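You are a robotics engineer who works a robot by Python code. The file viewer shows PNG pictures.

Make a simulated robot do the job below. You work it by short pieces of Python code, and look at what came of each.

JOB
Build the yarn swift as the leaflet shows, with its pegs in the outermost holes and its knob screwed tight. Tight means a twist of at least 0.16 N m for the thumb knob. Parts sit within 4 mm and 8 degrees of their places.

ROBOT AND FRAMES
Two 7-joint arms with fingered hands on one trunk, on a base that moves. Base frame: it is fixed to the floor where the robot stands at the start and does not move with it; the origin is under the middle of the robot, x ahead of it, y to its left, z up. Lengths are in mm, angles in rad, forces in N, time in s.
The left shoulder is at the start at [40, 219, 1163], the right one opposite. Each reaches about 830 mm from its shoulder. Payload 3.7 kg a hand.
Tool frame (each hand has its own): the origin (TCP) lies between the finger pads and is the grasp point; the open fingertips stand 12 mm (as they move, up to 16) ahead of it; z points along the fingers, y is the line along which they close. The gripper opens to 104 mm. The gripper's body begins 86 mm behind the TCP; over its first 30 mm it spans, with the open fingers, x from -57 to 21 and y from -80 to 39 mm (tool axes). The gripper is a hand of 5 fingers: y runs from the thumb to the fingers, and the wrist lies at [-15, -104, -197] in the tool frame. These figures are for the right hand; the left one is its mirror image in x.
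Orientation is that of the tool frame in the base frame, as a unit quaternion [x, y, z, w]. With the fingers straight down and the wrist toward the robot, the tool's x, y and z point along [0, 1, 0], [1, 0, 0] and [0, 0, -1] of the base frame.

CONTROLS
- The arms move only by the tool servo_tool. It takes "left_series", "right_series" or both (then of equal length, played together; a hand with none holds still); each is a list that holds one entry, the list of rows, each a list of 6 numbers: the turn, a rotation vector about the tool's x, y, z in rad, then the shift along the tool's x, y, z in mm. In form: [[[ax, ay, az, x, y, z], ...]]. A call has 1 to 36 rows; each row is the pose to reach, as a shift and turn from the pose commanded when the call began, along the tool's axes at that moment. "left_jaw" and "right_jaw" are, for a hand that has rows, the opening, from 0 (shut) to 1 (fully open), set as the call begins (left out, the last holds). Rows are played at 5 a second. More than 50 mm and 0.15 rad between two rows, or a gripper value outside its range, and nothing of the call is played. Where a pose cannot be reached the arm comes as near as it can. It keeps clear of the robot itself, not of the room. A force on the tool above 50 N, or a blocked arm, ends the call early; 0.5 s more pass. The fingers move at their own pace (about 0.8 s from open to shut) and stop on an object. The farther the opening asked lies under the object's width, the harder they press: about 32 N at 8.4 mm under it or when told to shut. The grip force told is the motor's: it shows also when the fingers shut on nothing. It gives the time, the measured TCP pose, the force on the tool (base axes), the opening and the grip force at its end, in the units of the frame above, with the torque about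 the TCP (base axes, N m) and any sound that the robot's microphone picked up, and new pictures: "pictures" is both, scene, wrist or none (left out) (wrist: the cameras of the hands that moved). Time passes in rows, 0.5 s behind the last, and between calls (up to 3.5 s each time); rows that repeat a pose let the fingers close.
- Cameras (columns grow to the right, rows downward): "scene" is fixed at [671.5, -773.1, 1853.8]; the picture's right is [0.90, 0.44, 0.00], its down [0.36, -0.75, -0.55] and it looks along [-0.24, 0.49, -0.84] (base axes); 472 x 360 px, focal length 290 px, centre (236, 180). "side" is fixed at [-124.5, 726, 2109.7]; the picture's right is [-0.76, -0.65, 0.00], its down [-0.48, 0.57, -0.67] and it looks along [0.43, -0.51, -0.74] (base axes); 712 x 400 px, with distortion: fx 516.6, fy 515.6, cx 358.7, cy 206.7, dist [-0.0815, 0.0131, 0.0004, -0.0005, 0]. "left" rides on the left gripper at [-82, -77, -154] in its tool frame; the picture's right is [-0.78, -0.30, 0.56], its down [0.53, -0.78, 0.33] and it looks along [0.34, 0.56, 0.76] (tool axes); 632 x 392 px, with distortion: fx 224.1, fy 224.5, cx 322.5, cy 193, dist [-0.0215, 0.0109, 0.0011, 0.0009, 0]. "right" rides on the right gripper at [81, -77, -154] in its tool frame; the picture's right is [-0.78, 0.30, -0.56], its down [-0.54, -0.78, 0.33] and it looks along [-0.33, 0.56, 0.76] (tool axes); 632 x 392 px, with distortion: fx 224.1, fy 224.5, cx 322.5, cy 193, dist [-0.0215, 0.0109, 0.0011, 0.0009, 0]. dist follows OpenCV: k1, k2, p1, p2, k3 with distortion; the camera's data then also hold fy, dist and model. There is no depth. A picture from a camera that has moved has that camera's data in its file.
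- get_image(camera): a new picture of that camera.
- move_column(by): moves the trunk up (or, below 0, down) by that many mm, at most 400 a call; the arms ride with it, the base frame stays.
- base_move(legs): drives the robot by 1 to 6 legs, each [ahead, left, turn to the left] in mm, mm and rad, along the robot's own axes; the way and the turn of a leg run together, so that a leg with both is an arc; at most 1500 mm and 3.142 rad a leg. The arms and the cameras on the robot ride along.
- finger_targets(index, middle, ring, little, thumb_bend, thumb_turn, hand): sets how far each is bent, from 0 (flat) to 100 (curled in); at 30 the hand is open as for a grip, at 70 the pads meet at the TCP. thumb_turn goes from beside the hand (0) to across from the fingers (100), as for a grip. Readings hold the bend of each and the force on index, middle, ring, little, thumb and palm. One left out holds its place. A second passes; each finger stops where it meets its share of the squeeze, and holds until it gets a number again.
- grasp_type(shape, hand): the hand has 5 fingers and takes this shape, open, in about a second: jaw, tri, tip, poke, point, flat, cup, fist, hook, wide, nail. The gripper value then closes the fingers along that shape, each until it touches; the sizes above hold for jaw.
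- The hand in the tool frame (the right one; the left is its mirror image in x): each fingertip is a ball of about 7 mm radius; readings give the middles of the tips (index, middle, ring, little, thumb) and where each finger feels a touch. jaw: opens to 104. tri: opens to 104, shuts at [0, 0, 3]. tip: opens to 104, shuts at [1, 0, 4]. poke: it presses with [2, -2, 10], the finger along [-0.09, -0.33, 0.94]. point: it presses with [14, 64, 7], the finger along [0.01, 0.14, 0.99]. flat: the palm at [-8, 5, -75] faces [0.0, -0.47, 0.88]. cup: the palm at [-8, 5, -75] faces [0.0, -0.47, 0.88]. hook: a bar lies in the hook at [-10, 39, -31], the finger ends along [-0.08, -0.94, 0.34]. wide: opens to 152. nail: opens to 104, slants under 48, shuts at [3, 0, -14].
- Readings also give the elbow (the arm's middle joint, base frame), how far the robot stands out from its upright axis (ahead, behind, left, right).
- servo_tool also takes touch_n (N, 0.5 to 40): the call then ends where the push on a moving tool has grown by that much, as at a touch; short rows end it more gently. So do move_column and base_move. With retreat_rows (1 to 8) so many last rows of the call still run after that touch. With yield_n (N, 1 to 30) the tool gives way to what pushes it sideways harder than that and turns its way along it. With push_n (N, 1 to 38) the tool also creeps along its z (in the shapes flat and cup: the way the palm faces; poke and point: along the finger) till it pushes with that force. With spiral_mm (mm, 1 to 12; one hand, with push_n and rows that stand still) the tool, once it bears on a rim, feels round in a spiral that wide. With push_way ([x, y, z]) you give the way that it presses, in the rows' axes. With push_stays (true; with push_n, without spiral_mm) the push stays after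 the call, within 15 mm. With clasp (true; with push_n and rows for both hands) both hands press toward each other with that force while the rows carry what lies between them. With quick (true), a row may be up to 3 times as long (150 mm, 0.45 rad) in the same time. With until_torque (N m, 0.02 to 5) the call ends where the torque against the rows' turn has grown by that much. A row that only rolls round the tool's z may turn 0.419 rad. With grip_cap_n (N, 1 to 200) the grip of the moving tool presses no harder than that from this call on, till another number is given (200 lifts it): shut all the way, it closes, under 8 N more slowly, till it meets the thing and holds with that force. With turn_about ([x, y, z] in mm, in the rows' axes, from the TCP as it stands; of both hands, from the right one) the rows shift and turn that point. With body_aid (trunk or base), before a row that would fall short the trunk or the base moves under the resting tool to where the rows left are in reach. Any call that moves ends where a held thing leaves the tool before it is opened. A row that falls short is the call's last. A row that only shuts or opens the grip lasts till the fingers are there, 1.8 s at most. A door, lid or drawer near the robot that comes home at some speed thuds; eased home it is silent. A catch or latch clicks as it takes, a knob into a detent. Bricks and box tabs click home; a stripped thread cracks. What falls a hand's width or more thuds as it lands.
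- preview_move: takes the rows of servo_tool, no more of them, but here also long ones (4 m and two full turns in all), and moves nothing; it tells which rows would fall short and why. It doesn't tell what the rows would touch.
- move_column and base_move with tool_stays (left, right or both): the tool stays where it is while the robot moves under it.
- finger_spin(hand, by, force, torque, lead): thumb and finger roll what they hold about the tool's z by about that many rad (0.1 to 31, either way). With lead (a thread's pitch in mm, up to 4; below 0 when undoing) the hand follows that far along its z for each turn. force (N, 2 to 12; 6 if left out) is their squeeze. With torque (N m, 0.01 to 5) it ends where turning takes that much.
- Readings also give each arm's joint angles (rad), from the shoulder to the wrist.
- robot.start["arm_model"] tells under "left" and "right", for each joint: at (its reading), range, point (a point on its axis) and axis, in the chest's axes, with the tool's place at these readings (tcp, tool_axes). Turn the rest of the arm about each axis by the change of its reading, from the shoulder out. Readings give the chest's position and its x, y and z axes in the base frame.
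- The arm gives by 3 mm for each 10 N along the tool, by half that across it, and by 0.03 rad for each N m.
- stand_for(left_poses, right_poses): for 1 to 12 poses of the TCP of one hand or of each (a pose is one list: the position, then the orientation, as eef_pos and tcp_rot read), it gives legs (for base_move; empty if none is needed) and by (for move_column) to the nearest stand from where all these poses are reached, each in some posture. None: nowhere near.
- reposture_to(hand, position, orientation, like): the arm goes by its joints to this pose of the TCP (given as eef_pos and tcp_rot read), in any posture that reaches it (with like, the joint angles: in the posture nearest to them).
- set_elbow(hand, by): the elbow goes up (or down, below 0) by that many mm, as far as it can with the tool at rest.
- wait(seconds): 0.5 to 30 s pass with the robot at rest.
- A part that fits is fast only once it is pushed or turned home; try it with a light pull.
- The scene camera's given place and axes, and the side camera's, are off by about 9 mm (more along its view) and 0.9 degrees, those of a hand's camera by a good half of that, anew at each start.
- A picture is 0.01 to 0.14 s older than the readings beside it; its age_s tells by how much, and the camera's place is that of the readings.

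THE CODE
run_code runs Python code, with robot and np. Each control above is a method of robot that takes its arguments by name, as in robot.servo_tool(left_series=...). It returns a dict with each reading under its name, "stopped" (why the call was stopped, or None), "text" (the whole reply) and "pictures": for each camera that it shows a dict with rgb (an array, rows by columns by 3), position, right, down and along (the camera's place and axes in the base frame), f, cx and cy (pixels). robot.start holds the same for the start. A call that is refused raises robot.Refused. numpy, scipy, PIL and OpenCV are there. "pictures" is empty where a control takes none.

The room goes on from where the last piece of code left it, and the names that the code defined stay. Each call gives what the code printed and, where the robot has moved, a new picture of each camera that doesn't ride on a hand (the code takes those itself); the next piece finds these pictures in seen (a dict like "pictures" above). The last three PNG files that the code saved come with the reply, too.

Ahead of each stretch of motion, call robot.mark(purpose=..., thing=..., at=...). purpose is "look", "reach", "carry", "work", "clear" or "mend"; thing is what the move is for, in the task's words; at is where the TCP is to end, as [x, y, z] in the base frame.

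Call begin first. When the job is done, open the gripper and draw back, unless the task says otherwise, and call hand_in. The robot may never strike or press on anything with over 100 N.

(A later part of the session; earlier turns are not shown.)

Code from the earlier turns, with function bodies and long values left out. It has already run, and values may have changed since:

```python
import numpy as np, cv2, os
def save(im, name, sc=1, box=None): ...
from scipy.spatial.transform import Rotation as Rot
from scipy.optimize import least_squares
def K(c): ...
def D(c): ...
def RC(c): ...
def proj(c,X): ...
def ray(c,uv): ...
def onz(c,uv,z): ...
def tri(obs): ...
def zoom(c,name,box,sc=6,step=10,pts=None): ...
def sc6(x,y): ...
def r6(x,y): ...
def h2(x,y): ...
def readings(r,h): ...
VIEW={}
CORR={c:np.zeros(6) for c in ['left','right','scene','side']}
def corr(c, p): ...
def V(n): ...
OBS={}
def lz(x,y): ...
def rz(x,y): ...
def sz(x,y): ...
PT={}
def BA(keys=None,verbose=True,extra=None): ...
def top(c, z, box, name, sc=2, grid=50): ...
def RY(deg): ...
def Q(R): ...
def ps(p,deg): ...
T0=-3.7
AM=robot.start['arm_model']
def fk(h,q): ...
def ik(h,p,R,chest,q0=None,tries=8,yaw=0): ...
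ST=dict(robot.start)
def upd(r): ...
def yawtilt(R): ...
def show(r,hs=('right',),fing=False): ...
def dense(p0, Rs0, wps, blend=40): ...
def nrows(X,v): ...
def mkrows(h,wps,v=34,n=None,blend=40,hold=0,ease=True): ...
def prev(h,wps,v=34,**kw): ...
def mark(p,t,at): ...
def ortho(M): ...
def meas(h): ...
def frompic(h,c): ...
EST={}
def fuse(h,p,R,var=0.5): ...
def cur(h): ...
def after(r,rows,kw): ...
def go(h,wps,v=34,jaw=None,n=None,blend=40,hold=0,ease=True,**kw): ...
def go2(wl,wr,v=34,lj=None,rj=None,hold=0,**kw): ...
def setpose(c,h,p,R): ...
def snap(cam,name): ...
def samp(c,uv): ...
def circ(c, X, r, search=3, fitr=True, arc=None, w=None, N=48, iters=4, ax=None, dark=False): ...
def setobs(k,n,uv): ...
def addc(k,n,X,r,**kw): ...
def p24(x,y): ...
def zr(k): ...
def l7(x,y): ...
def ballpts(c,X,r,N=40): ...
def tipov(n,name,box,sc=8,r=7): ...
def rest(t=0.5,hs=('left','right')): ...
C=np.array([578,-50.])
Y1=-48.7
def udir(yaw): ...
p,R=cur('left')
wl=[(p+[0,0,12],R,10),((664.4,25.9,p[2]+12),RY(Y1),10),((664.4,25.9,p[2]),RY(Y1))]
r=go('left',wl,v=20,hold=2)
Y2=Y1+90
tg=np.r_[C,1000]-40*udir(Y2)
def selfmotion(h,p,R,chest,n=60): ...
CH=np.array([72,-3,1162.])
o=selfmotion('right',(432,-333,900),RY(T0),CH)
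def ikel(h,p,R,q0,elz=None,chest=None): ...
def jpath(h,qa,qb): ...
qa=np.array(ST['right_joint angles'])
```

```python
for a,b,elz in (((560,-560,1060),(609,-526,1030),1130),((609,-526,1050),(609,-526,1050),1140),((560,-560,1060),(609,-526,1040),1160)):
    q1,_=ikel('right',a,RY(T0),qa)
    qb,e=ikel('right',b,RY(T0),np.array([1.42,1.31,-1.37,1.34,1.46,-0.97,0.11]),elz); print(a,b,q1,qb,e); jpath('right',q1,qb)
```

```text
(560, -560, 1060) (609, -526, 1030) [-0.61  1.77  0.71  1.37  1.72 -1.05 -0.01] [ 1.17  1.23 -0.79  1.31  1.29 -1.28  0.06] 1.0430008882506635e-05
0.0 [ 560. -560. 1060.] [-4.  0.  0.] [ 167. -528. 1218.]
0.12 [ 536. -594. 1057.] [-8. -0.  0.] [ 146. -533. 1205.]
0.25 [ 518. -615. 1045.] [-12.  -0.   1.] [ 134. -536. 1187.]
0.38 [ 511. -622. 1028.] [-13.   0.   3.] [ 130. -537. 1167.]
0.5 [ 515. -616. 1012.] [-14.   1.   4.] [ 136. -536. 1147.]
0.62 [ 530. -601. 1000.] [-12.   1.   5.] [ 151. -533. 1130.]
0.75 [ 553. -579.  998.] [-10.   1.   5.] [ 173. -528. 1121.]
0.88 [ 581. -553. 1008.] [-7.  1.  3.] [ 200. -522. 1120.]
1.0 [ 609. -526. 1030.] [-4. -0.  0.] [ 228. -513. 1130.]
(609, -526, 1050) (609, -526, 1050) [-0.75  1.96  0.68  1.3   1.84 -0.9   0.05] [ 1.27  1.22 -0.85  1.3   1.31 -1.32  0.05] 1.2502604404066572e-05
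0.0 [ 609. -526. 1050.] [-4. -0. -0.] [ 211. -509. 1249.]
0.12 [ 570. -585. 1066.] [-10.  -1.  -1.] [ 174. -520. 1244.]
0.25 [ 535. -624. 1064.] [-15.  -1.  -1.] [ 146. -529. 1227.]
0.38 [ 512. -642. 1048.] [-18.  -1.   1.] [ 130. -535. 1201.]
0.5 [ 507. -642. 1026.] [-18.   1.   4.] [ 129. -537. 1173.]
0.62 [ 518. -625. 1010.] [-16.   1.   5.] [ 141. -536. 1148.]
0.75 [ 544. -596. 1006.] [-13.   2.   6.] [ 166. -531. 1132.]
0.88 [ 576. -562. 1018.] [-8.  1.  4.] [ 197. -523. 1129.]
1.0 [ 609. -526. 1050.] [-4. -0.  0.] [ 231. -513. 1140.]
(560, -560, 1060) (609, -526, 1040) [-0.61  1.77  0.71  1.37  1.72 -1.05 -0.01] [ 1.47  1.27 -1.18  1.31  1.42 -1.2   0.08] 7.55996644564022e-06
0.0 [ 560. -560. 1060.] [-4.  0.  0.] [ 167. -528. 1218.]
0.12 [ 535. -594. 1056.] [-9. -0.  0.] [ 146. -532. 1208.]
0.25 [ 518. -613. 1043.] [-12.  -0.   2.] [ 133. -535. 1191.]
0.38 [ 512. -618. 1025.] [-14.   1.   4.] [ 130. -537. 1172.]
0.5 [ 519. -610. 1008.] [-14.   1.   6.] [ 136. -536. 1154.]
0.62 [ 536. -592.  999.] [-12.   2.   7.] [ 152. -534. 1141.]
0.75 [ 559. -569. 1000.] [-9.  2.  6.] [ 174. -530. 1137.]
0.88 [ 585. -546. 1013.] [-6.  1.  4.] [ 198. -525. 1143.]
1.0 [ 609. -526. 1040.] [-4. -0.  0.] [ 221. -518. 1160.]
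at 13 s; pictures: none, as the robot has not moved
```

```python
def repost(h,p,R,like):
    r=upd(robot.reposture_to(hand=h,position=[float(a) for a in p],orientation=Q(R),like=[float(a) for a in like]))
    EST[h]={'p':np.array(p,float),'R':R,'v':1.0,'vr':2.}
    print(' dev',meas(h)[0]-np.array(p)); fuse(h,*meas(h)); return r
mark('reach','second base bar',(609,-526,1045))
p,R=cur('left')
r=go2([(p-[0,0,1.5],R)],[((600,-532,1025),RY(T0)),((565,-555,1075),RY(T0))]); show(r,('left','right'))
qb,e=ikel('right',(609,-526,1045),RY(T0),np.array([1.42,1.31,-1.37,1.34,1.46,-0.97,0.11]),1140)
jpath('right',np.array(ST['right_joint angles']),qb)
```

```text
dev left [0.77 0.15 1.01] [-0.13 -0.11  0.03]
 dev right [-0.9  0.8  0.4] [ 0.   -0.   -0.27]
t 14.8 stopped None
left [665.09  25.59 896.41] ypr [-48.8   -0.12   0.03] F [-0.3, 0.7, 2.2] M [0.0, 0.08, 0.1] w 32.3 grip 31.9 elb [406.4, 327.1, 1135.4] q [1.489, 0.414, -1.658, 1.299, 1.494, -0.785, 0.056]
right [ 564.64 -554.68 1075.16] ypr [-3.84  0.    0.  ] F [0.5, -0.5, -0.7] M [-0.01, 0.03, -0.03] w 52.8 grip 0.0 elb [168.4, -528.3, 1229.9] q [-0.545, 1.812, 0.66, 1.365, 1.745, -1.063, 0.014]
  >> left_touch [[-4.7, 22.2, 4.4], [11.1, 22.3, 3.3], [27.0, 20.8, 0.0], None, [1.8, -21.9, 2.0]]
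  >> left joints allow a turn about the tool's z of [0.873, -2.269]
  >> right joints allow a turn about the tool's z of [2.443, -1.047]
0.0 [ 563. -553. 1078.] [-4. -0. -0.] [ 170. -525. 1231.]
0.12 [ 537. -591. 1075.] [-9. -1.  0.] [ 147. -531. 1217.]
0.25 [ 518. -614. 1062.] [-12.  -0.   2.] [ 133. -535. 1198.]
0.38 [ 510. -622. 1043.] [-14.   0.   3.] [ 129. -537. 1175.]
0.5 [ 514. -617. 1025.] [-14.   1.   5.] [ 136. -536. 1154.]
0.62 [ 529. -602. 1013.] [-13.   1.   6.] [ 151. -534. 1137.]
0.75 [ 553. -579. 1010.] [-10.   1.   6.] [ 174. -529. 1128.]
0.88 [ 581. -553. 1021.] [-7.  1.  4.] [ 201. -522. 1129.]
1.0 [ 609. -526. 1045.] [-4. -0.  0.] [ 229. -514. 1140.]
at 15 s; pictures: scene, side
```

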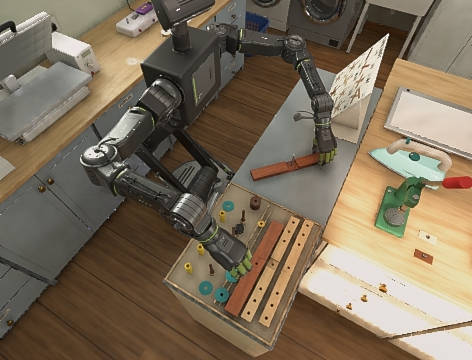

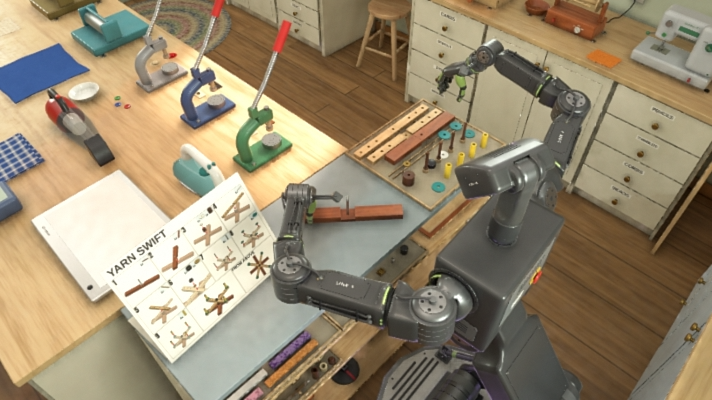

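```python
snap('right','right3'); save(V('right3'),'r3.png',2.4)
r=repost('right',(609,-526,1045),RY(T0),qb); show(r)
snap('right','right4'); save(V('right4'),'r.png',2.4)
prev('right',[((609,-526,912),RY(T0),1),((609,-526,1020),RY(T0)),(tg,RY(Y2)),(tg-[0,0,100],RY(Y2))])
```

```text
picdev right [-0.88  0.04 -0.55]
 dev [-0.1 -0.9 -0.6]
t 18.7 stopped None
right [ 608.93 -526.6  1044.6 ] ypr [-3.72  0.22 -0.01] F [0.1, -0.7, -0.7] M [0.01, 0.03, 0.0] w 52.8 grip 0.1 elb [215.2, -496.9, 1275.0] q [-0.62, 2.044, 0.414, 1.306, 2.002, -0.792, 0.01]
  >> left_touch [[-6.8, 21.3, 4.0], [9.9, 22.3, 3.4], [28.1, 20.9, -0.2], None, [-0.5, -22.1, 3.4]]
 picdev right [-0.07 -0.16  0.08]
right hand would fall short: row 24, 25, 26, 27 (row 24: joint 1, 2 at its end (1 is at the shoulder); short by 12.0 mm and 0.0 rad; another posture of the arm reaches the last pose; with body_aid the robot looks for a place from which the rows are in reach)
right fingertips at the last pose, as now bent (base frame): [[627.0, -53.0, 896.0], [638.0, -65.0, 896.0], [649.0, -77.0, 900.0], [661.0, -87.0, 912.0], [579.0, -103.0, 897.0]]
at 19 s; pictures: scene, side, r3.png, r.png
```

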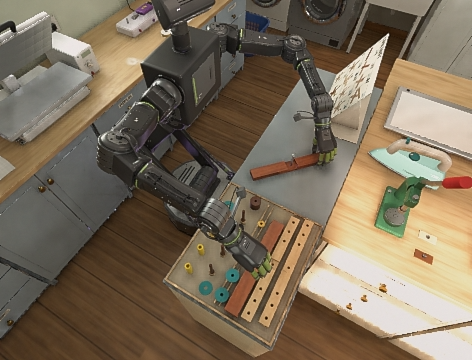

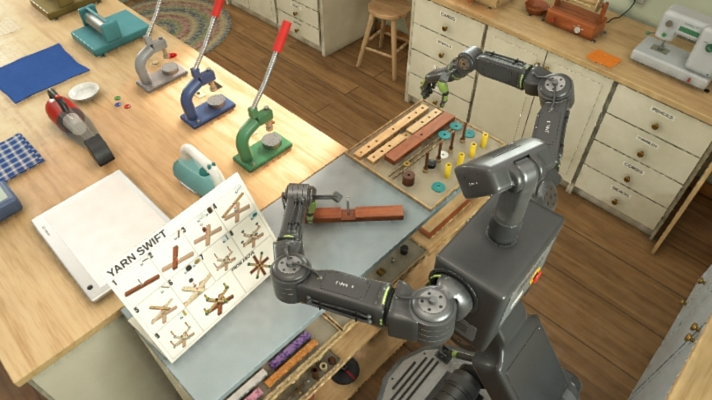

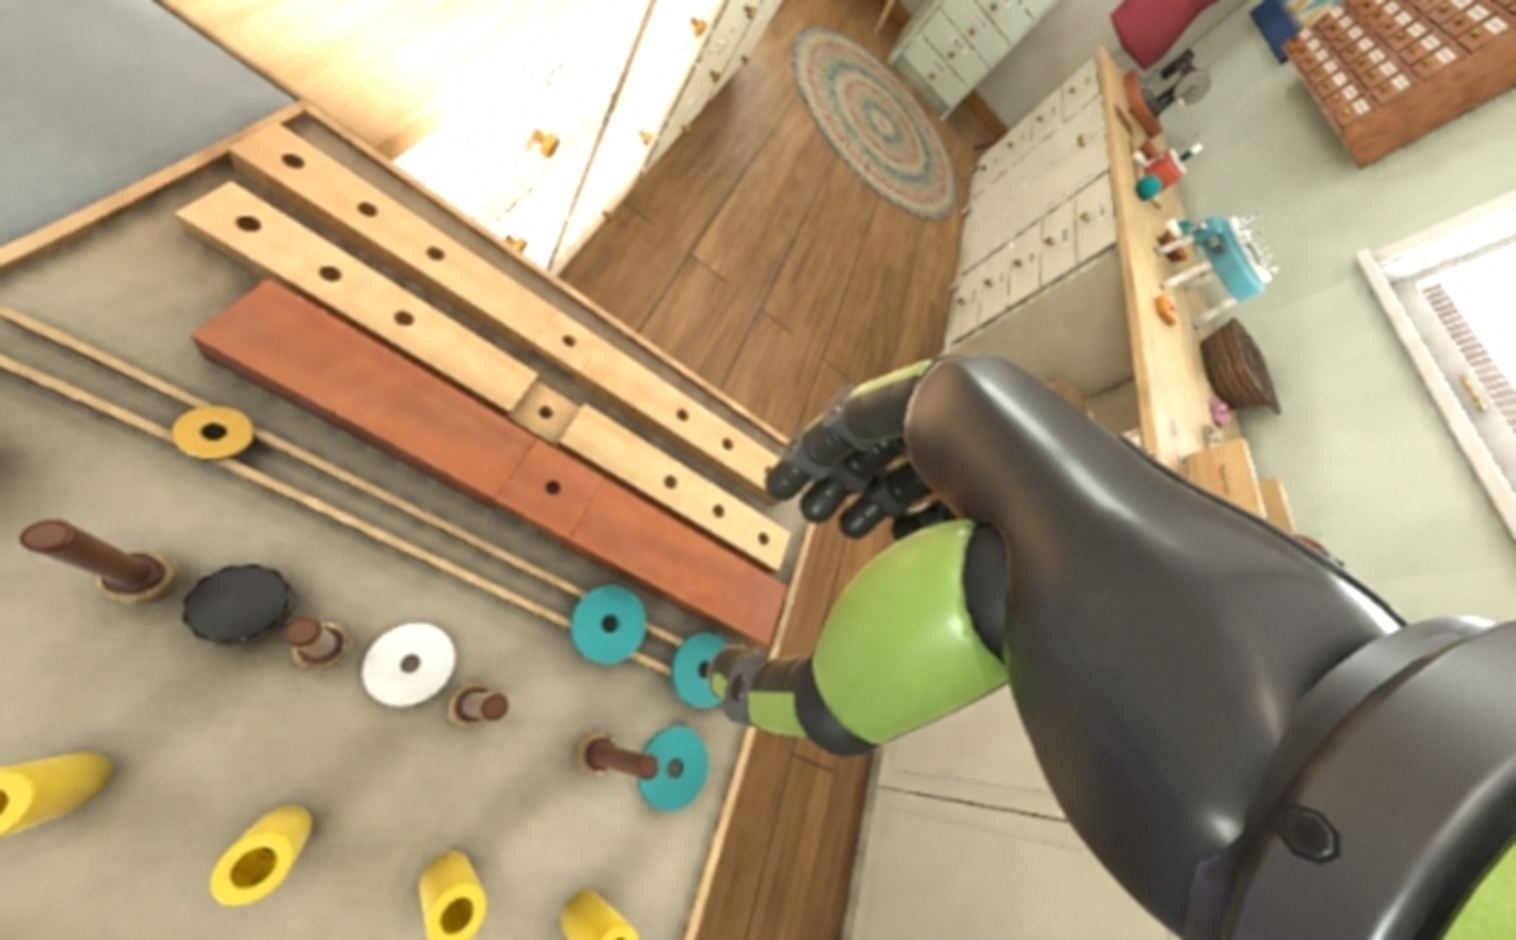

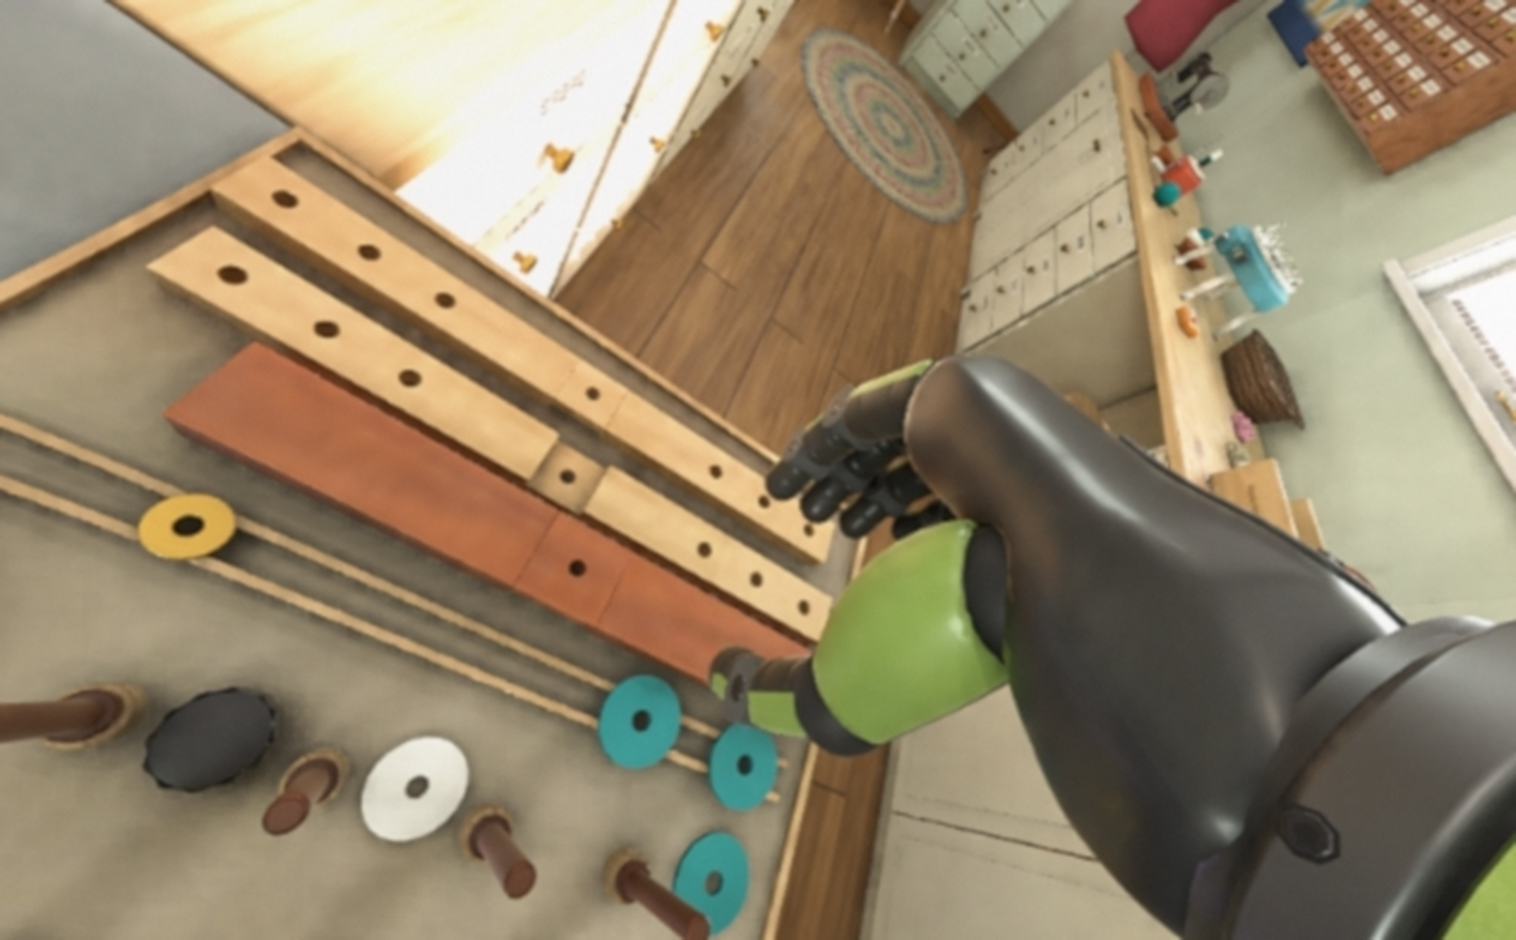

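```python
def follow(h,p,R,q0,dz,step=-8):
    q=np.array(q0); q,_=ikel(h,p,R,q); z0=fk(h,q)[2][3][2]+CH[2]
    for z in np.arange(z0,z0+dz,step):
        qn,e=ikel(h,p,R,q,z); 
        if int((z0-z)/abs(step))%4==0: print(qn,round(e,1),(fk(h,qn)[2][3]+CH).round())
        q=qn
    return q
qa=np.array(ST['right_joint angles'])
for pp in ((450,-500,1030),(420,-500,1030)):
    q=qa
    for t in np.linspace(0,1,12): q,_=ikel('right',np.array([609,-526,1045])*(1-t)+np.array(pp)*t,RY(T0),q)
    print(pp); follow('right',pp,RY(T0),q,-260)
```

```text
(450, -500, 1030)
[ 0.52  2.05 -0.67  1.95  1.81 -0.7   0.19] 0.0 [  58. -507. 1288.]
[ 0.69  1.96 -0.74  1.95  1.71 -0.82  0.22] 0.0 [  53. -518. 1256.]
[ 0.92  1.89 -0.88  1.95  1.63 -0.94  0.24] 0.0 [  52. -526. 1224.]
[ 1.24  1.83 -1.1   1.95  1.56 -1.05  0.24] 0.0 [  54. -531. 1192.]
[ 1.68  1.79 -1.45  1.95  1.49 -1.17  0.24] 0.0 [  60. -533. 1160.]
[ 2.18  1.8  -1.85  1.95  1.42 -1.29  0.22] 0.0 [  70. -533. 1128.]
[ 2.59  1.85 -2.16  1.95  1.35 -1.41  0.2 ] 0.0 [  83. -529. 1096.]
[ 2.9   1.93 -2.36  1.95  1.28 -1.54  0.16] 0.0 [ 101. -522. 1064.]
[ 2.97  1.96 -2.39  1.95  1.25 -1.57  0.15] 0.5 [ 107. -518. 1055.]
(420, -500, 1030)
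[ 0.61  2.14 -0.8   2.02  1.87 -0.65  0.13] 0.0 [  31. -494. 1301.]
[ 0.78  2.06 -0.86  2.02  1.77 -0.77  0.18] 0.0 [  24. -506. 1269.]
[ 0.98  1.99 -0.96  2.02  1.68 -0.88  0.2 ] 0.0 [  22. -515. 1237.]
[ 1.22  1.94 -1.11  2.02  1.61 -1.    0.21] 0.0 [  22. -522. 1205.]
[ 1.51  1.9  -1.31  2.02  1.55 -1.12  0.21] 0.0 [  27. -526. 1173.]
[ 1.86  1.89 -1.56  2.02  1.49 -1.23  0.21] 0.0 [  35. -527. 1141.]
[ 2.21  1.9  -1.82  2.02  1.42 -1.35  0.19] 0.0 [  47. -526. 1109.]
[ 2.54  1.94 -2.04  2.02  1.36 -1.48  0.17] 0.0 [  63. -522. 1077.]
[ 2.82  2.01 -2.21  2.02  1.28 -1.61  0.13] 0.0 [  84. -514. 1045.]
at 19 s; pictures: none, as the robot has not moved
```

```python
mark('mend','right arm posture, to reach the spindle',(455,-505,1035))
r=go('right',[((455,-505,1035),RY(T0))]); show(r)
snap('right','right5'); save(V('right5'),'r.png',2.4)
follow('right',cur('right')[0],RY(T0),np.array(ST['right_joint angles']),-200);
```

```text
dev right [-0.8  1.  -1. ] [-0.08 -0.08 -0.27]
t 20.9 stopped None
right [ 454.62 -504.52 1034.52] ypr [-3.85 -0.05 -0.04] F [-0.5, 0.3, 0.1] M [0.02, -0.04, -0.01] w 52.9 grip 0.0 elb [118.7, -517.2, 1052.9] q [-0.075, 1.176, 0.693, 1.925, 1.227, -1.609, 0.141]
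  >> left_touch [[-6.8, 22.4, 3.4], [11.2, 20.6, 2.7], [28.0, 20.6, 0.2], None, [-0.3, -22.1, 2.3]]
  >> right joints allow a turn about the tool's z of [3.316, -1.047]
 picdev right [ 1.79 -0.53 -0.34]
[-0.08  1.17  0.69  1.91  1.23 -1.61  0.13] 0.0 [ 118. -517. 1052.]
[ 0.14  1.05  0.62  1.91  1.12 -1.76  0.07] 0.0 [ 147. -501. 1020.]
[ 0.34  0.88  0.61  1.91  0.95 -1.95 -0.05] 0.0 [ 191. -473.  988.]
[ 0.4   0.83  0.62  1.91  0.88 -2.01 -0.1 ] 0.4 [ 207. -461.  980.]
[ 0.4   0.82  0.62  1.92  0.88 -2.01 -0.1 ] 0.8 [ 207. -461.  980.]
[ 0.4   0.82  0.62  1.92  0.88 -2.01 -0.1 ] 1.3 [ 207. -460.  979.]
[ 0.4   0.82  0.63  1.92  0.88 -2.01 -0.11] 1.7 [ 207. -460.  978.]
at 21 s; pictures: scene, side, r.png
```

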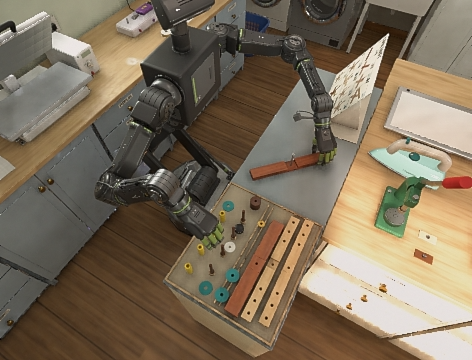

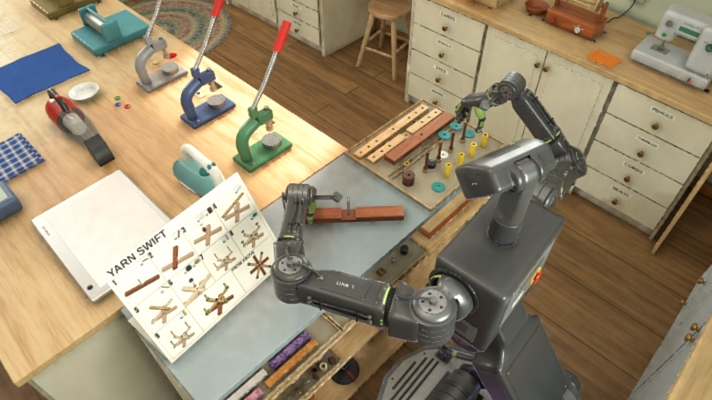

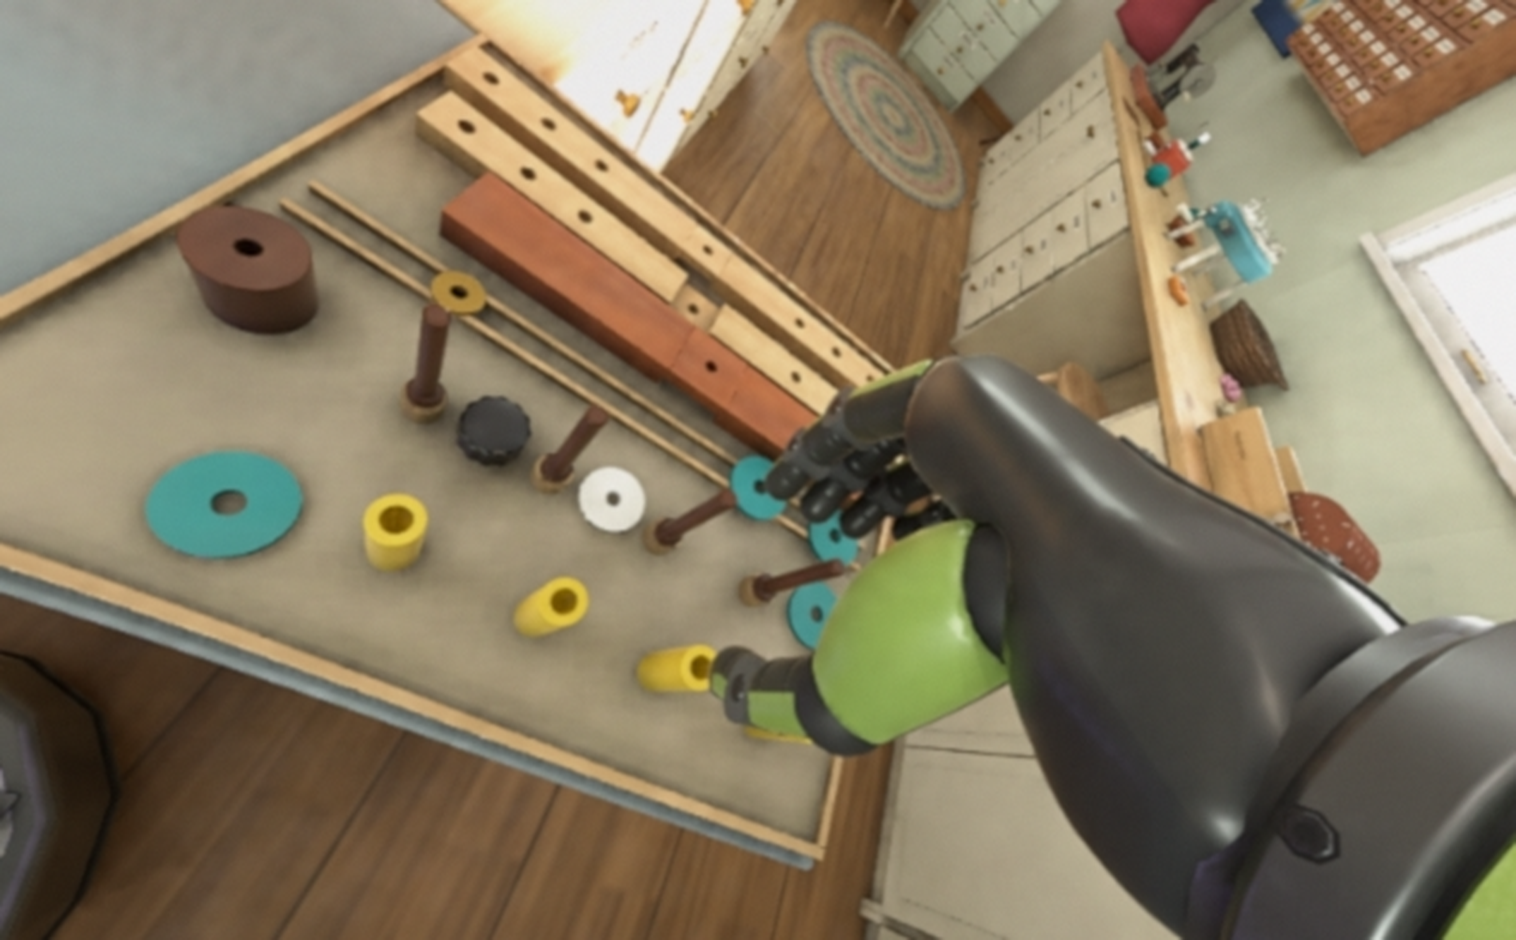

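```python
full=[((600,-526,1010),RY(T0)),((611,-528,912),RY(T0),1),((611,-528,1020),RY(T0)),(tg,RY(Y2)),(tg-[0,0,100],RY(Y2))]
prev('right',full,v=45)
def autoobs(n,keys,search=2.5,maxe=0.12,verbose=False):
    c=V(n)
    for k in keys:
        rr,dark=RAD(k); X=PT[k]; uv=proj(c,X)[0]
        if not(12<uv[0]<620 and 10<uv[1]<382): continue
        Xc,r2,e=circ(c,X,rr,search=search,dark=dark)
        mmpx=np.linalg.norm(X-c['position'])/c['f']
        ok=e<maxe*mmpx and abs(r2-rr)<0.7 and np.linalg.norm(Xc-X)<search+1
        if ok: setobs(k,n,proj(c,Xc)[0])
        if verbose or not ok: print(n,k,(Xc-X)[:2],round(r2,2),round(e,2),ok)
def RAD(k):
    if k in('armAh','armBh','bar2h','spacer'): return 4.1,True
    if k[:3]=='arm': return 4.6,True
    if k=='brass': return 12.9,False
    if k=='white': return 19,False
    if k[:4]=='disc': return 22,False
    if k[:2]=='sl': return 10,False
    if k[:3]=='peg': return 4.8,False
PT['disc2']=onz(V('right4'),p24(714,882),892.2); PT['sl4']=onz(V('scene0'),OBS['sl4'][0][1],945.5)
for k,a in (('armA6',-170),): PT[k]=PT['armA5']+(PT['armA5']-PT['armA4'])
PT['armB5']=PT['armB4']+(PT['armB3']-PT['armB2']); PT['armB6']=PT['armB5']+(PT['armB3']-PT['armB2'])
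OBS['brass']=[o for o in OBS['brass'] if o[0]!='scene0']
ks=[k for k in PT if k[:3] in('arm','bar','bra','whi','dis','spa') or k[:2]=='sl']
for n in ('right3','right4','right5'): autoobs(n,ks)
for k,d in {'peg1top':{'right3':p24(47,537),'right5':p24(435,315)},'peg2top':{'right2':p24(217,889),'right3':p24(302,632),'right4':p24(285,815),'right5':p24(596,414)},'peg3top':{'right3':p24(493,707),'right4':p24(519,879),'right5':p24(728,498)},'peg4top':{'right3':p24(648,766),'right4':p24(698,929),'right5':p24(838,567)}}.items():
    for n,uv in d.items(): setobs(k,n,uv)
    print(k,*tri([(V(n),uv) for n,uv in OBS[k]]))
```

```text
every row is in reach
right fingertips at the last pose, as now bent (base frame): [[625.0, -52.0, 897.0], [636.0, -65.0, 897.0], [647.0, -76.0, 901.0], [660.0, -87.0, 913.0], [577.0, -102.0, 898.0]]
right3 sl2 [-0.93  0.29] 7.61 0.46 False
right3 sl3 [-0.26  1.39] 7.73 0.46 False
right3 disc2 [ 0.03 -0.4 ] 22.37 0.22 False
right3 armB6 [-1.5  -4.02] 7.05 0.09 False
right4 disc4 [-1.45 -0.62] 21.95 0.2 False
right4 disc2 [-1.19  1.08] 22.79 0.32 False
right5 brass [-0.8   0.42] 13.08 0.2 False
right5 armA5 [1.2  2.11] 3.61 0.47 False
right5 armB4 [-0.71  0.88] 3.89 0.1 False
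right5 disc3 [0.44 0.01] 22.3 0.2 False
right5 disc4 [-0.46  0.27] 21.74 0.29 False
right5 sl3 [0.14 0.4 ] 9.89 0.2 False
right5 disc2 [0.69 0.53] 21.65 0.2 False
right5 sl4 [3.2 1.7] 10.87 0.39 False
right5 armA6 [-1.69  1.38] 3.61 0.36 False
right5 armB6 [0.46 2.4 ] 3.11 0.48 False
peg1top [ 505.93 -365.84  975.64] [array([0.2, 0.4]), array([-0. ,  0.4]), array([-0.1,  0.1]), array([-2.3, -1.6]), array([ 1.1, -0.1])]
peg2top [ 502.49 -435.79  974.59] [array([-0.7,  2.4]), array([-0.8, -0.9]), array([-0.3, -1.5]), array([0.8, 1. ])]
peg3top [ 498.64 -505.53  974.75] [array([-0.6, -0.4]), array([-0. , -0.2]), array([0.5, 0.5])]
peg4top [ 495.3  -575.92  974.39] [array([-0.6, -0. ]), array([ 0.3, -0.4]), array([0.3, 0.2])]
at 21 s; pictures: scene, side
```

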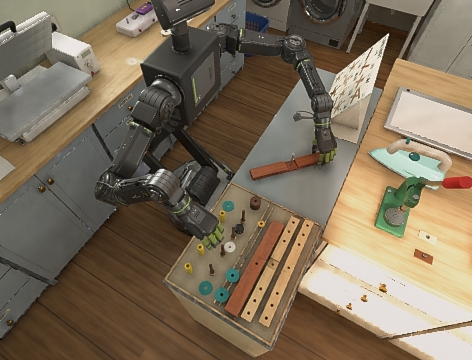

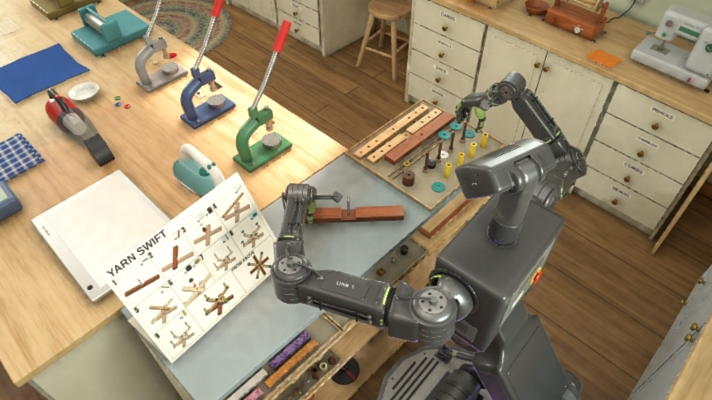

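```python
from scipy.sparse import lil_matrix
DV={}
def tooldelta(c,d):
    # small world-frame shift and turn about the TCP of a hand view
    p,R=c['tcp']; Rd=Rot.from_rotvec(d[:3]).as_matrix(); o=dict(c)
    o['position']=p+d[3:]+Rd@(np.array(c['position'])-p)
    o['right'],o['down'],o['along']=Rd@c['right'],Rd@c['down'],Rd@c['along']; o['tcp']=(p+d[3:],Rd@R); return o
def V(n):
    cam,c=VIEW[n]
    if 'coef' not in c: c['coef']=np.asarray(c['rgb']).astype(float)
    if n in DV: c=tooldelta(c,DV[n])
    return corr(c,CORR[cam])
TOOLOBS=[]  # (cam, tool point, uv, sigma px)
def toolcam(h,cp=None):
    c=dict(VIEW[h+'1'][1]); setpose(c,h,np.zeros(3),np.eye(3)); return corr(c,CORR[h] if cp is None else cp)
def BA(keys=None,verbose=True,extra=None):
    keys=[k for k in (keys or OBS) if len(OBS[k])>=2 and k not in SKIP]
    cams=['left','right','scene','side']
    views=sorted(set(n for k in keys for n,_ in OBS[k])); hv=[n for n in views if VIEW[n][0] in('left','right')]
    x0=np.concatenate([CORR[c] for c in cams]+[DV.get(n,np.zeros(6)) for n in hv]+[tri([(V(n),uv) for n,uv in OBS[k]])[0] for k in keys])
    sig={'left':[.006]*3+[3.5]*3,'right':[.006]*3+[3.5]*3,'scene':[.009]*3+[5,5,9],'side':[.009]*3+[5,5,9]}
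    o0=24+6*len(hv)
    per={n:[(j,uv) for j,k in enumerate(keys) for m,uv in OBS[k] if m==n] for n in views}
    per={n:(np.array([j for j,_ in v]),np.array([uv for _,uv in v])) for n,v in per.items()}
    sg=np.array([1.0 if k in ROUGH else 0.25 for k in keys])
    def res(x):
        cp={c:x[6*i:6*i+6] for i,c in enumerate(cams)}
        out=[cp[c]/sig[c] for c in cams]; X=x[o0:].reshape(-1,3)
        for n in views:
            cam,c=VIEW[n]
            if n in hv:
                d=x[24+6*hv.index(n):30+6*hv.index(n)]; c=tooldelta(c,d); out.append(d/([.0012]*3+[.55]*3))
            j,uv=per[n]; out.append(((proj(corr(c,cp[cam]),X[j])-uv)/sg[j,None]).ravel())
        for h,Xt,uv,s in TOOLOBS: out.append((proj(toolcam(h,cp[h]),Xt)[0]-uv)/s)
        if extra: out.append(np.array(extra(dict(zip(keys,X)),cp)))
        return np.concatenate(out)
    s=least_squares(res,x0,x_scale='jac',loss='soft_l1',f_scale=2,max_nfev=25)
    for i,c in enumerate(cams): CORR[c]=s.x[6*i:6*i+6]
    for i,n in enumerate(hv): DV[n]=s.x[24+6*i:30+6*i]
    for j,k in enumerate(keys):
        PT[k]=s.x[o0+3*j:o0+3+3*j]
        if verbose: print(k,PT[k],len(OBS[k]),max(np.linalg.norm(proj(V(n),PT[k])[0]-uv) for n,uv in OBS[k]).round(2))
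    for c in cams: print(c,np.degrees(CORR[c][:3]),CORR[c][3:])
    if verbose: print({n:DV[n][3:].round(1).tolist() for n in hv})
SKIP={'trayNL','trayFL','b1_far','b1_near','b1_n1','b1_n2','b1_n3','spintop','spinbase'}
ROUGH={'c1','c2','c3','c4','sp_top2','sp_base2','peg1top','peg2top','peg3top','peg4top'}
import time; t=time.time(); BA(); print(time.time()-t)
print(np.linalg.norm(PT['armA1']-PT['armA5']),np.linalg.norm(PT['armB1']-PT['armB4']))
```

```text
spacer [ 520.73 -285.19  926.77] 6 0.19
disc1 [ 432.32 -331.26  893.29] 5 0.32
brass [ 572.36 -346.4   900.38] 7 0.11
bar2h [ 615.48 -488.57  911.93] 7 0.11
armAh [ 663.7  -463.87  897.81] 8 0.24
armBh [ 714.58 -453.24  905.99] 8 0.19
armA1 [ 673.64 -294.26  906.63] 9 0.11
armB1 [ 722.51 -283.4   906.73] 9 0.16
peg1top [ 507.76 -364.74  975.87] 5 0.54
sl1 [ 439.31 -390.68  945.08] 4 0.12
white [ 508.8  -470.29  892.68] 7 0.21
armA2 [ 671.39 -334.17  906.27] 9 0.1
armA3 [ 668.87 -374.14  906.41] 9 0.12
armA4 [ 658.35 -553.86  905.5 ] 5 0.04
armA5 [ 655.87 -593.63  905.82] 4 0.07
armB2 [ 720.57 -323.37  906.62] 9 0.11
armB3 [ 718.59 -363.37  906.55] 9 0.19
armB4 [ 710.39 -543.27  905.42] 4 0.1
disc3 [ 560.19 -554.1   900.25] 5 0.12
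disc4 [ 556.29 -622.09  900.02] 3 0.09
sl2 [ 434.96 -460.49  945.23] 4 0.18
sl3 [ 430.79 -530.33  944.88] 3 0.13
sp_top2 [537.03 -36.63 974.63] 2 0.66
c1 [562.49 -15.58 901.79] 2 0.21
c2 [517.65 -11.71 903.24] 2 0.46
c3 [557.83 -61.31 902.59] 2 0.46
c4 [513.66 -57.01 902.85] 2 0.08
sp_base2 [538.42 -36.69 892.34] 2 0.45
armA6 [ 653.85 -634.19  904.62] 2 0.08
armB5 [ 708.25 -583.03  905.69] 3 0.09
peg2top [ 504.09 -434.32  975.49] 4 0.62
peg3top [ 500.08 -503.81  974.67] 3 0.35
peg4top [ 496.3  -574.28  973.94] 3 0.51
left [ 0.08  0.13 -0.28] [-2.88  0.2  -3.17]
right [-0.12 -0.09  0.08] [-1.54  1.29  2.15]
scene [-0.39  0.27 -0.29] [ 0.39  4.09 -2.69]
side [ 0. -0. -0.] [0. 0. 0.]
{'left0': [-0.3, 0.4, -0.0], 'left1': [0.2, -0.3, 0.1], 'left2': [0.1, -0.3, 0.2], 'left3': [-0.1, 0.3, -0.2], 'right0': [-0.4, 0.2, -0.1], 'right1': [0.6, -0.1, 0.0], 'right2': [-0.4, -0.3, 0.3], 'right3': [-0.2, 0.4, -0.6], 'right4': [0.5, 0.2, 0.5], 'right5': [-0.1, -0.3, -0.2]}
3.6564884185791016
299.8983911164955 260.1492201527978
at 21 s; pictures: none, as the robot has not moved
```

```python
def extra(X,cp):
    zs=[X[k][2] for k in X if k[:3]=='arm' and k!='armAh']
    zp=[X[k][2] for k in X if k[:3]=='peg']
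    return list((np.array(zs)-np.mean(zs))/0.15)+list((np.array(zp)-np.mean(zp))/0.3)+[(X['disc1'][2]-X['white'][2])/1.0,(X['disc3'][2]-X['disc4'][2])/.2,(X['sl1'][2]-X['sl3'][2])/.2]
BA(verbose=False,extra=extra)
for k in('bar2h','armA4','armAh','armBh','disc3'): print(k,PT[k])
YB=-3.6; Rb=RY(YB); ub,vb=Rb[:,0],Rb[:,1]
g=PT['bar2h']-40*ub+0.5*vb; g[2]=925
wr=[(np.r_[g[:2]-[8,0],1025],Rb,50),(g,Rb)]
prev('right',wr)
mark('reach','second base bar',(g[0],g[1],908))
r=go('right',wr,jaw=0.46,v=30); show(r,fing=True)
snap('right','right6'); tipov('right6','r.png',(210,150,400,330),7)
```

```text
left [ 0.05  0.27 -0.37] [-2.9   0.31 -2.74]
right [-0.18 -0.02 -0.06] [-1.17  1.13  2.16]
scene [-0.44  0.24 -0.3 ] [ 0.46  3.81 -2.34]
side [-0. -0. -0.] [-0. -0.  0.]
bar2h [ 615.38 -489.42  912.26]
armA4 [ 658.15 -554.57  906.23]
armAh [ 663.56 -464.72  898.02]
armBh [ 714.35 -454.    906.22]
disc3 [ 560.14 -555.    900.86]
every row is in reach
right fingertips at the last pose, as now bent (base frame): [[648.0, -524.0, 922.0], [647.0, -541.0, 922.0], [647.0, -557.0, 926.0], [648.0, -574.0, 938.0], [579.0, -526.0, 923.0]]
 dev right [-0.77  0.37  0.9 ] [ 0.16 -0.17  0.2 ]
t 23.7 stopped None
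right [ 612.97 -529.18  925.47] ypr [-3.49 -0.09  0.1 ] F [0.2, 0.3, 0.1] M [-0.01, -0.01, -0.01] w 46.4 grip 0.1 elb [234.6, -502.7, 1238.0] q [-0.929, 2.016, 0.445, 1.307, 2.004, -0.501, -0.007]
  tips [[6.4, 31.6, 3.9], [-10.7, 30.9, 4.1], [-27.1, 32.4, 0.3], [-42.8, 32.6, -11.8], [-0.1, -32.1, 3.0]] ff [0.0, 0.1, 0.1, 0.0, 0.0, 0.1] bend [52.0, 51.0, 52.0, 52.0, 53.0, 100.0]
  >> left_touch [[-6.8, 22.2, 3.5], [10.3, 20.4, 2.9], [27.6, 21.6, -0.1], None, [0.3, -21.9, 3.0]]
  >> right joints allow a turn about the tool's z of [0.175, -0.524]
 picdev right [-0.39 -1.19 -0.22]
at 24 s; pictures: scene, side, r.png
```

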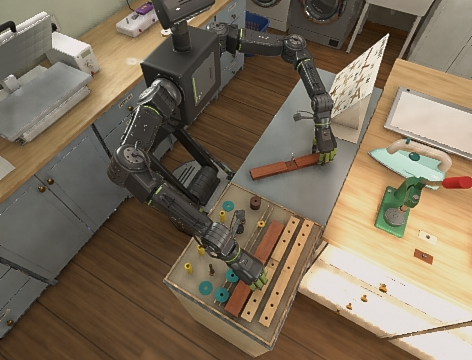

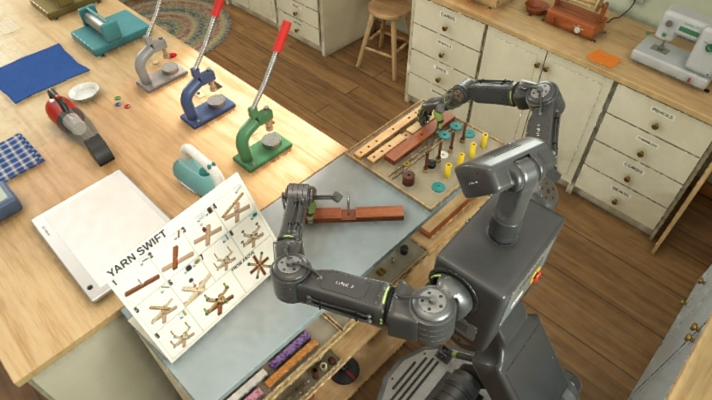

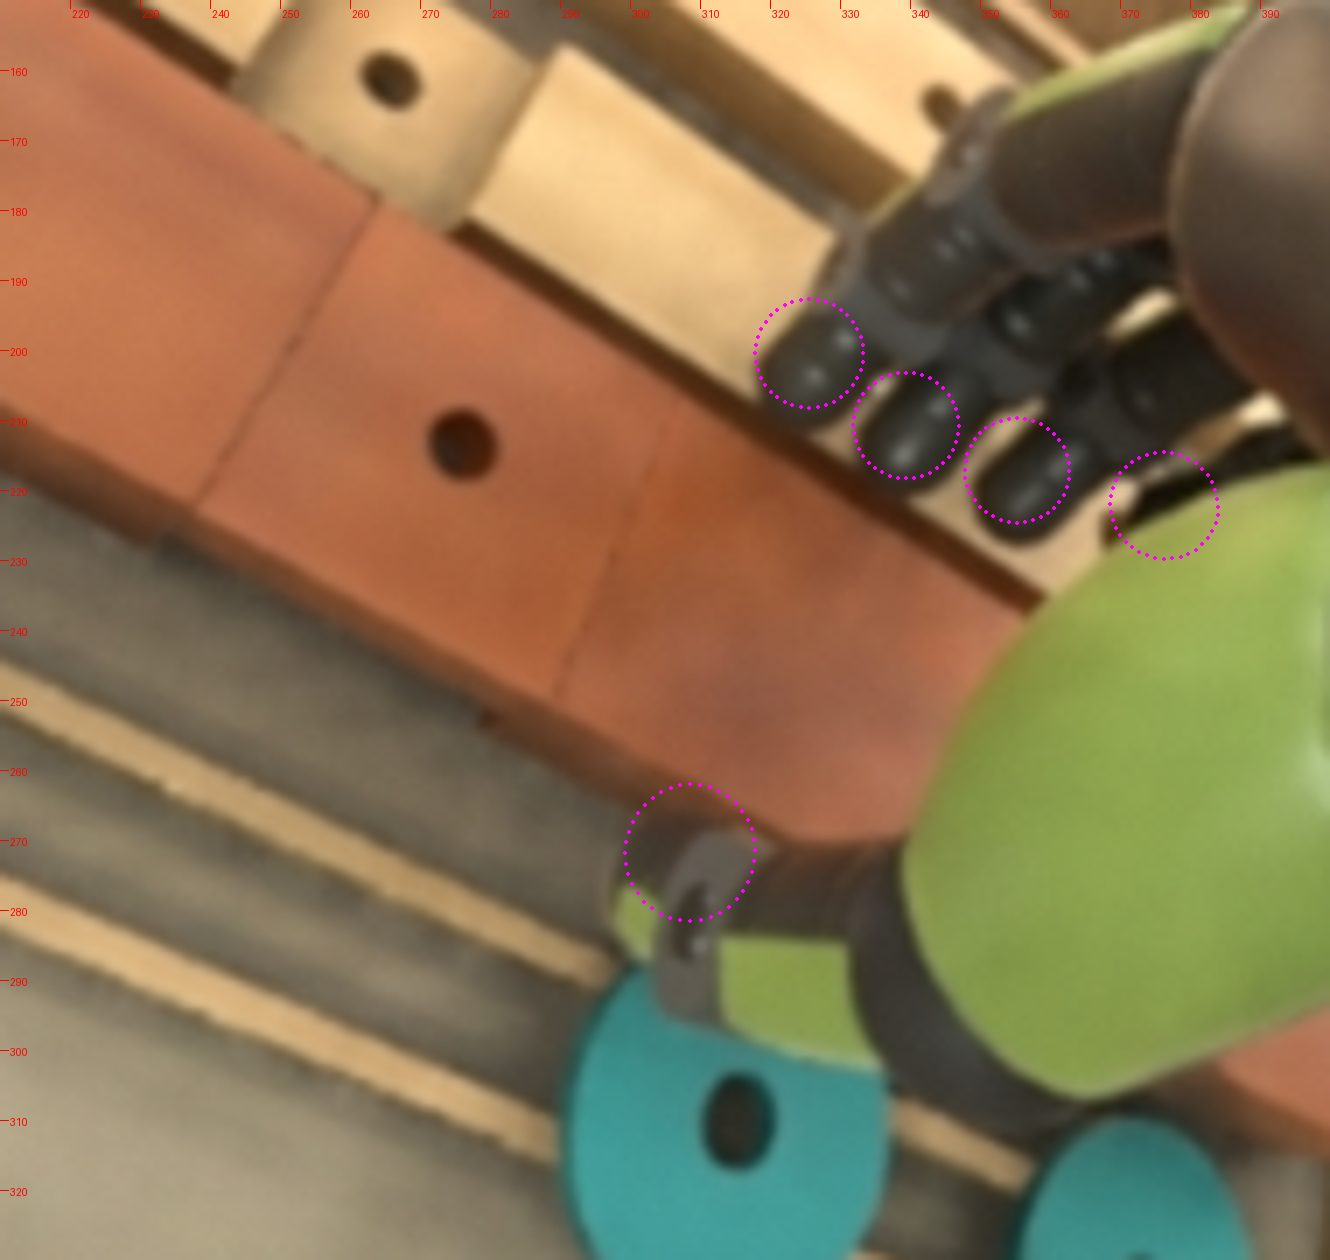

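```python
def pv(h,wps,v=40,**kw):
    t=robot.preview_move(**{h+'_series':[mkrows(h,wps,v,**kw)]})['text']; return t.split('\n')[0]
p,R=cur('right')
def tgt(C_,yaw,z): return np.r_[C_,z]-40*udir(yaw)
for name,C_,yaw in (('plan',C,Y2),('near',C+[-25,-10],Y2),('near2',C+[-40,-20],Y2),('yaw25',C,25),('yaw10',C,10)):
    print(name,pv('right',[(p+[0,0,100],R),(tgt(C_,yaw,1000),RY(yaw)),(tgt(C_,yaw,897),RY(yaw))]))
for via in ((560,-450,1030),(520,-400,1030),(500,-450,1030),(470,-450,1030),(560,-300,1030),(500,-250,1030)):
    print(via,pv('right',[(p+[0,0,100],R),(via,RY(0)),(tgt(C,Y2,1000),RY(Y2)),(tgt(C,Y2,897),RY(Y2))]))
```

```text
plan right hand would fall short: row 17, 18, 19, 20 (row 17: joint 1, 2 at its end (1 is at the shoulder); short by 13.0 mm and 0.0 rad; another posture of the arm reaches the last pose; with body_aid the robot looks for a place from which the rows are in reach)
near right hand would fall short: row 19, 20 (row 19: joint 1, 2 at its end (1 is at the shoulder); short by 16.0 mm and 0.0 rad; another posture of the arm reaches the last pose; with body_aid the robot looks for a place from which the rows are in reach)
near2 every row is in reach
yaw25 right hand would fall short: row 16, 17, 18, 19 (row 16: joint 1, 2 at its end (1 is at the shoulder); short by 4.0 mm and 0.0 rad; another posture of the arm reaches the last pose; with body_aid the robot looks for a place from which the rows are in reach)
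yaw10 right hand would fall short: row 16, 17, 18, 19 (row 16: joint 1, 2 at its end (1 is at the shoulder); short by 21.0 mm and 0.0 rad; another posture of the arm reaches the last pose; with body_aid the robot looks for a place from which the rows are in reach)
(560, -450, 1030) right hand would fall short: row 18, 19, 20, 21 (row 18: joint 1, 2 at its end (1 is at the shoulder); short by 13.0 mm and 0.0 rad; another posture of the arm reaches the last pose; with body_aid the robot looks for a place from which the rows are in reach)
(520, -400, 1030) right hand would fall short: row 18, 19, 20, 21 (row 18: joint 1, 2 at its end (1 is at the shoulder); short by 10.0 mm and 0.0 rad; another posture of the arm reaches the last pose; with body_aid the robot looks for a place from which the rows are in reach)
(500, -450, 1030) right hand would fall short: row 19, 20, 21, 22 (row 19: joint 1, 2 at its end (1 is at the shoulder); short by 10.0 mm and 0.0 rad; another posture of the arm reaches the last pose; with body_aid the robot looks for a place from which the rows are in reach)
(470, -450, 1030) right hand would fall short: row 20, 21, 22, 23 (row 20: joint 1, 2 at its end (1 is at the shoulder); short by 10.0 mm and 0.0 rad; another posture of the arm reaches the last pose; with body_aid the robot looks for a place from which the rows are in reach)
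(560, -300, 1030) right hand would fall short: row 18, 19, 20, 21 (row 18: joint 1, 2 at its end (1 is at the shoulder); short by 11.0 mm and 0.0 rad; another posture of the arm reaches the last pose; with body_aid the robot looks for a place from which the rows are in reach)
(500, -250, 1030) right hand would fall short: row 19, 20, 21, 22 (row 19: joint 1, 2 at its end (1 is at the shoulder); short by 10.0 mm and 0.0 rad; another posture of the arm reaches the last pose; with body_aid the robot looks for a place from which the rows are in reach)
at 24 s; pictures: scene, side
```

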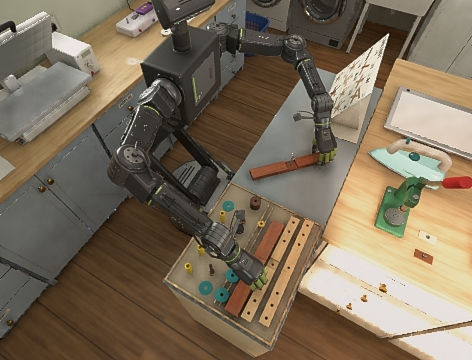

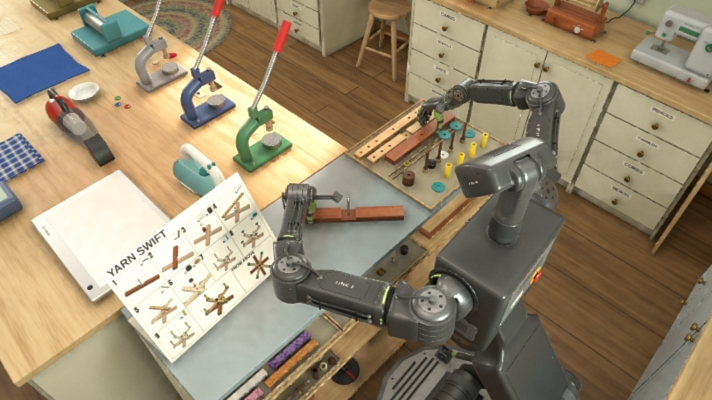

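```python
for via in ((455,-505,1035),(430,-480,1035),(420,-420,1035),(430,-360,1035),(400,-400,1035),(440,-540,1035),(480,-540,1035),(500,-540,1080),(470,-480,1090)):
  for vy in (-4,20):
    print(via,vy,pv('right',[(p+[0,0,110],R),(via,RY(vy),30),(tgt(C,Y2,1010),RY(Y2)),(tgt(C,Y2,897),RY(Y2))])[:120])
```

```text
(455, -505, 1035) -4 every row is in reach
(455, -505, 1035) 20 right hand would fall short: row 21, 22, 23, 24 (row 21: joint 1, 2 at its end (1 is at the shoulder); short by 7.0 mm a
(430, -480, 1035) -4 every row is in reach
(430, -480, 1035) 20 right hand would fall short: row 22, 23, 24, 25 (row 22: joint 1, 2 at its end (1 is at the shoulder); short by 10.0 mm 
(420, -420, 1035) -4 right hand would fall short: row 21, 22, 23, 24 (row 21: joint 1, 2 at its end (1 is at the shoulder); short by 7.0 mm a
(420, -420, 1035) 20 right hand would fall short: row 21, 22, 23, 24 (row 21: joint 1, 2 at its end (1 is at the shoulder); short by 8.0 mm a
(430, -360, 1035) -4 right hand would fall short: row 21, 22, 23, 24 (row 21: joint 1, 2 at its end (1 is at the shoulder); short by 9.0 mm a
(430, -360, 1035) 20 every row is in reach
(400, -400, 1035) -4 right hand would fall short: row 22, 23, 24, 25 (row 22: joint 1, 2 at its end (1 is at the shoulder); short by 9.0 mm a
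(400, -400, 1035) 20 every row is in reach
(440, -540, 1035) -4 every row is in reach
(440, -540, 1035) 20 right hand would fall short: row 22, 23, 24, 25 (row 22: joint 1, 2 at its end (1 is at the shoulder); short by 8.0 mm a
(480, -540, 1035) -4 every row is in reach
(480, -540, 1035) 20 right hand would fall short: row 21, 22, 23, 24 (row 21: joint 1, 2 at its end (1 is at the shoulder); short by 7.0 mm a
(500, -540, 1080) -4 right hand would fall short: row 21, 22, 23, 24 (row 21: joint 1, 2 at its end (1 is at the shoulder); short by 8.0 mm a
(500, -540, 1080) 20 right hand would fall short: row 21, 22, 23, 24 (row 21: joint 1, 2 at its end (1 is at the shoulder); short by 8.0 mm a
(470, -480, 1090) -4 right hand would fall short: row 21, 22, 23, 24 (row 21: joint 1, 2 at its end (1 is at the shoulder); short by 8.0 mm a
(470, -480, 1090) 20 right hand would fall short: row 21, 22, 23, 24 (row 21: joint 1, 2 at its end (1 is at the shoulder); short by 8.0 mm a
at 24 s; pictures: scene, side
```

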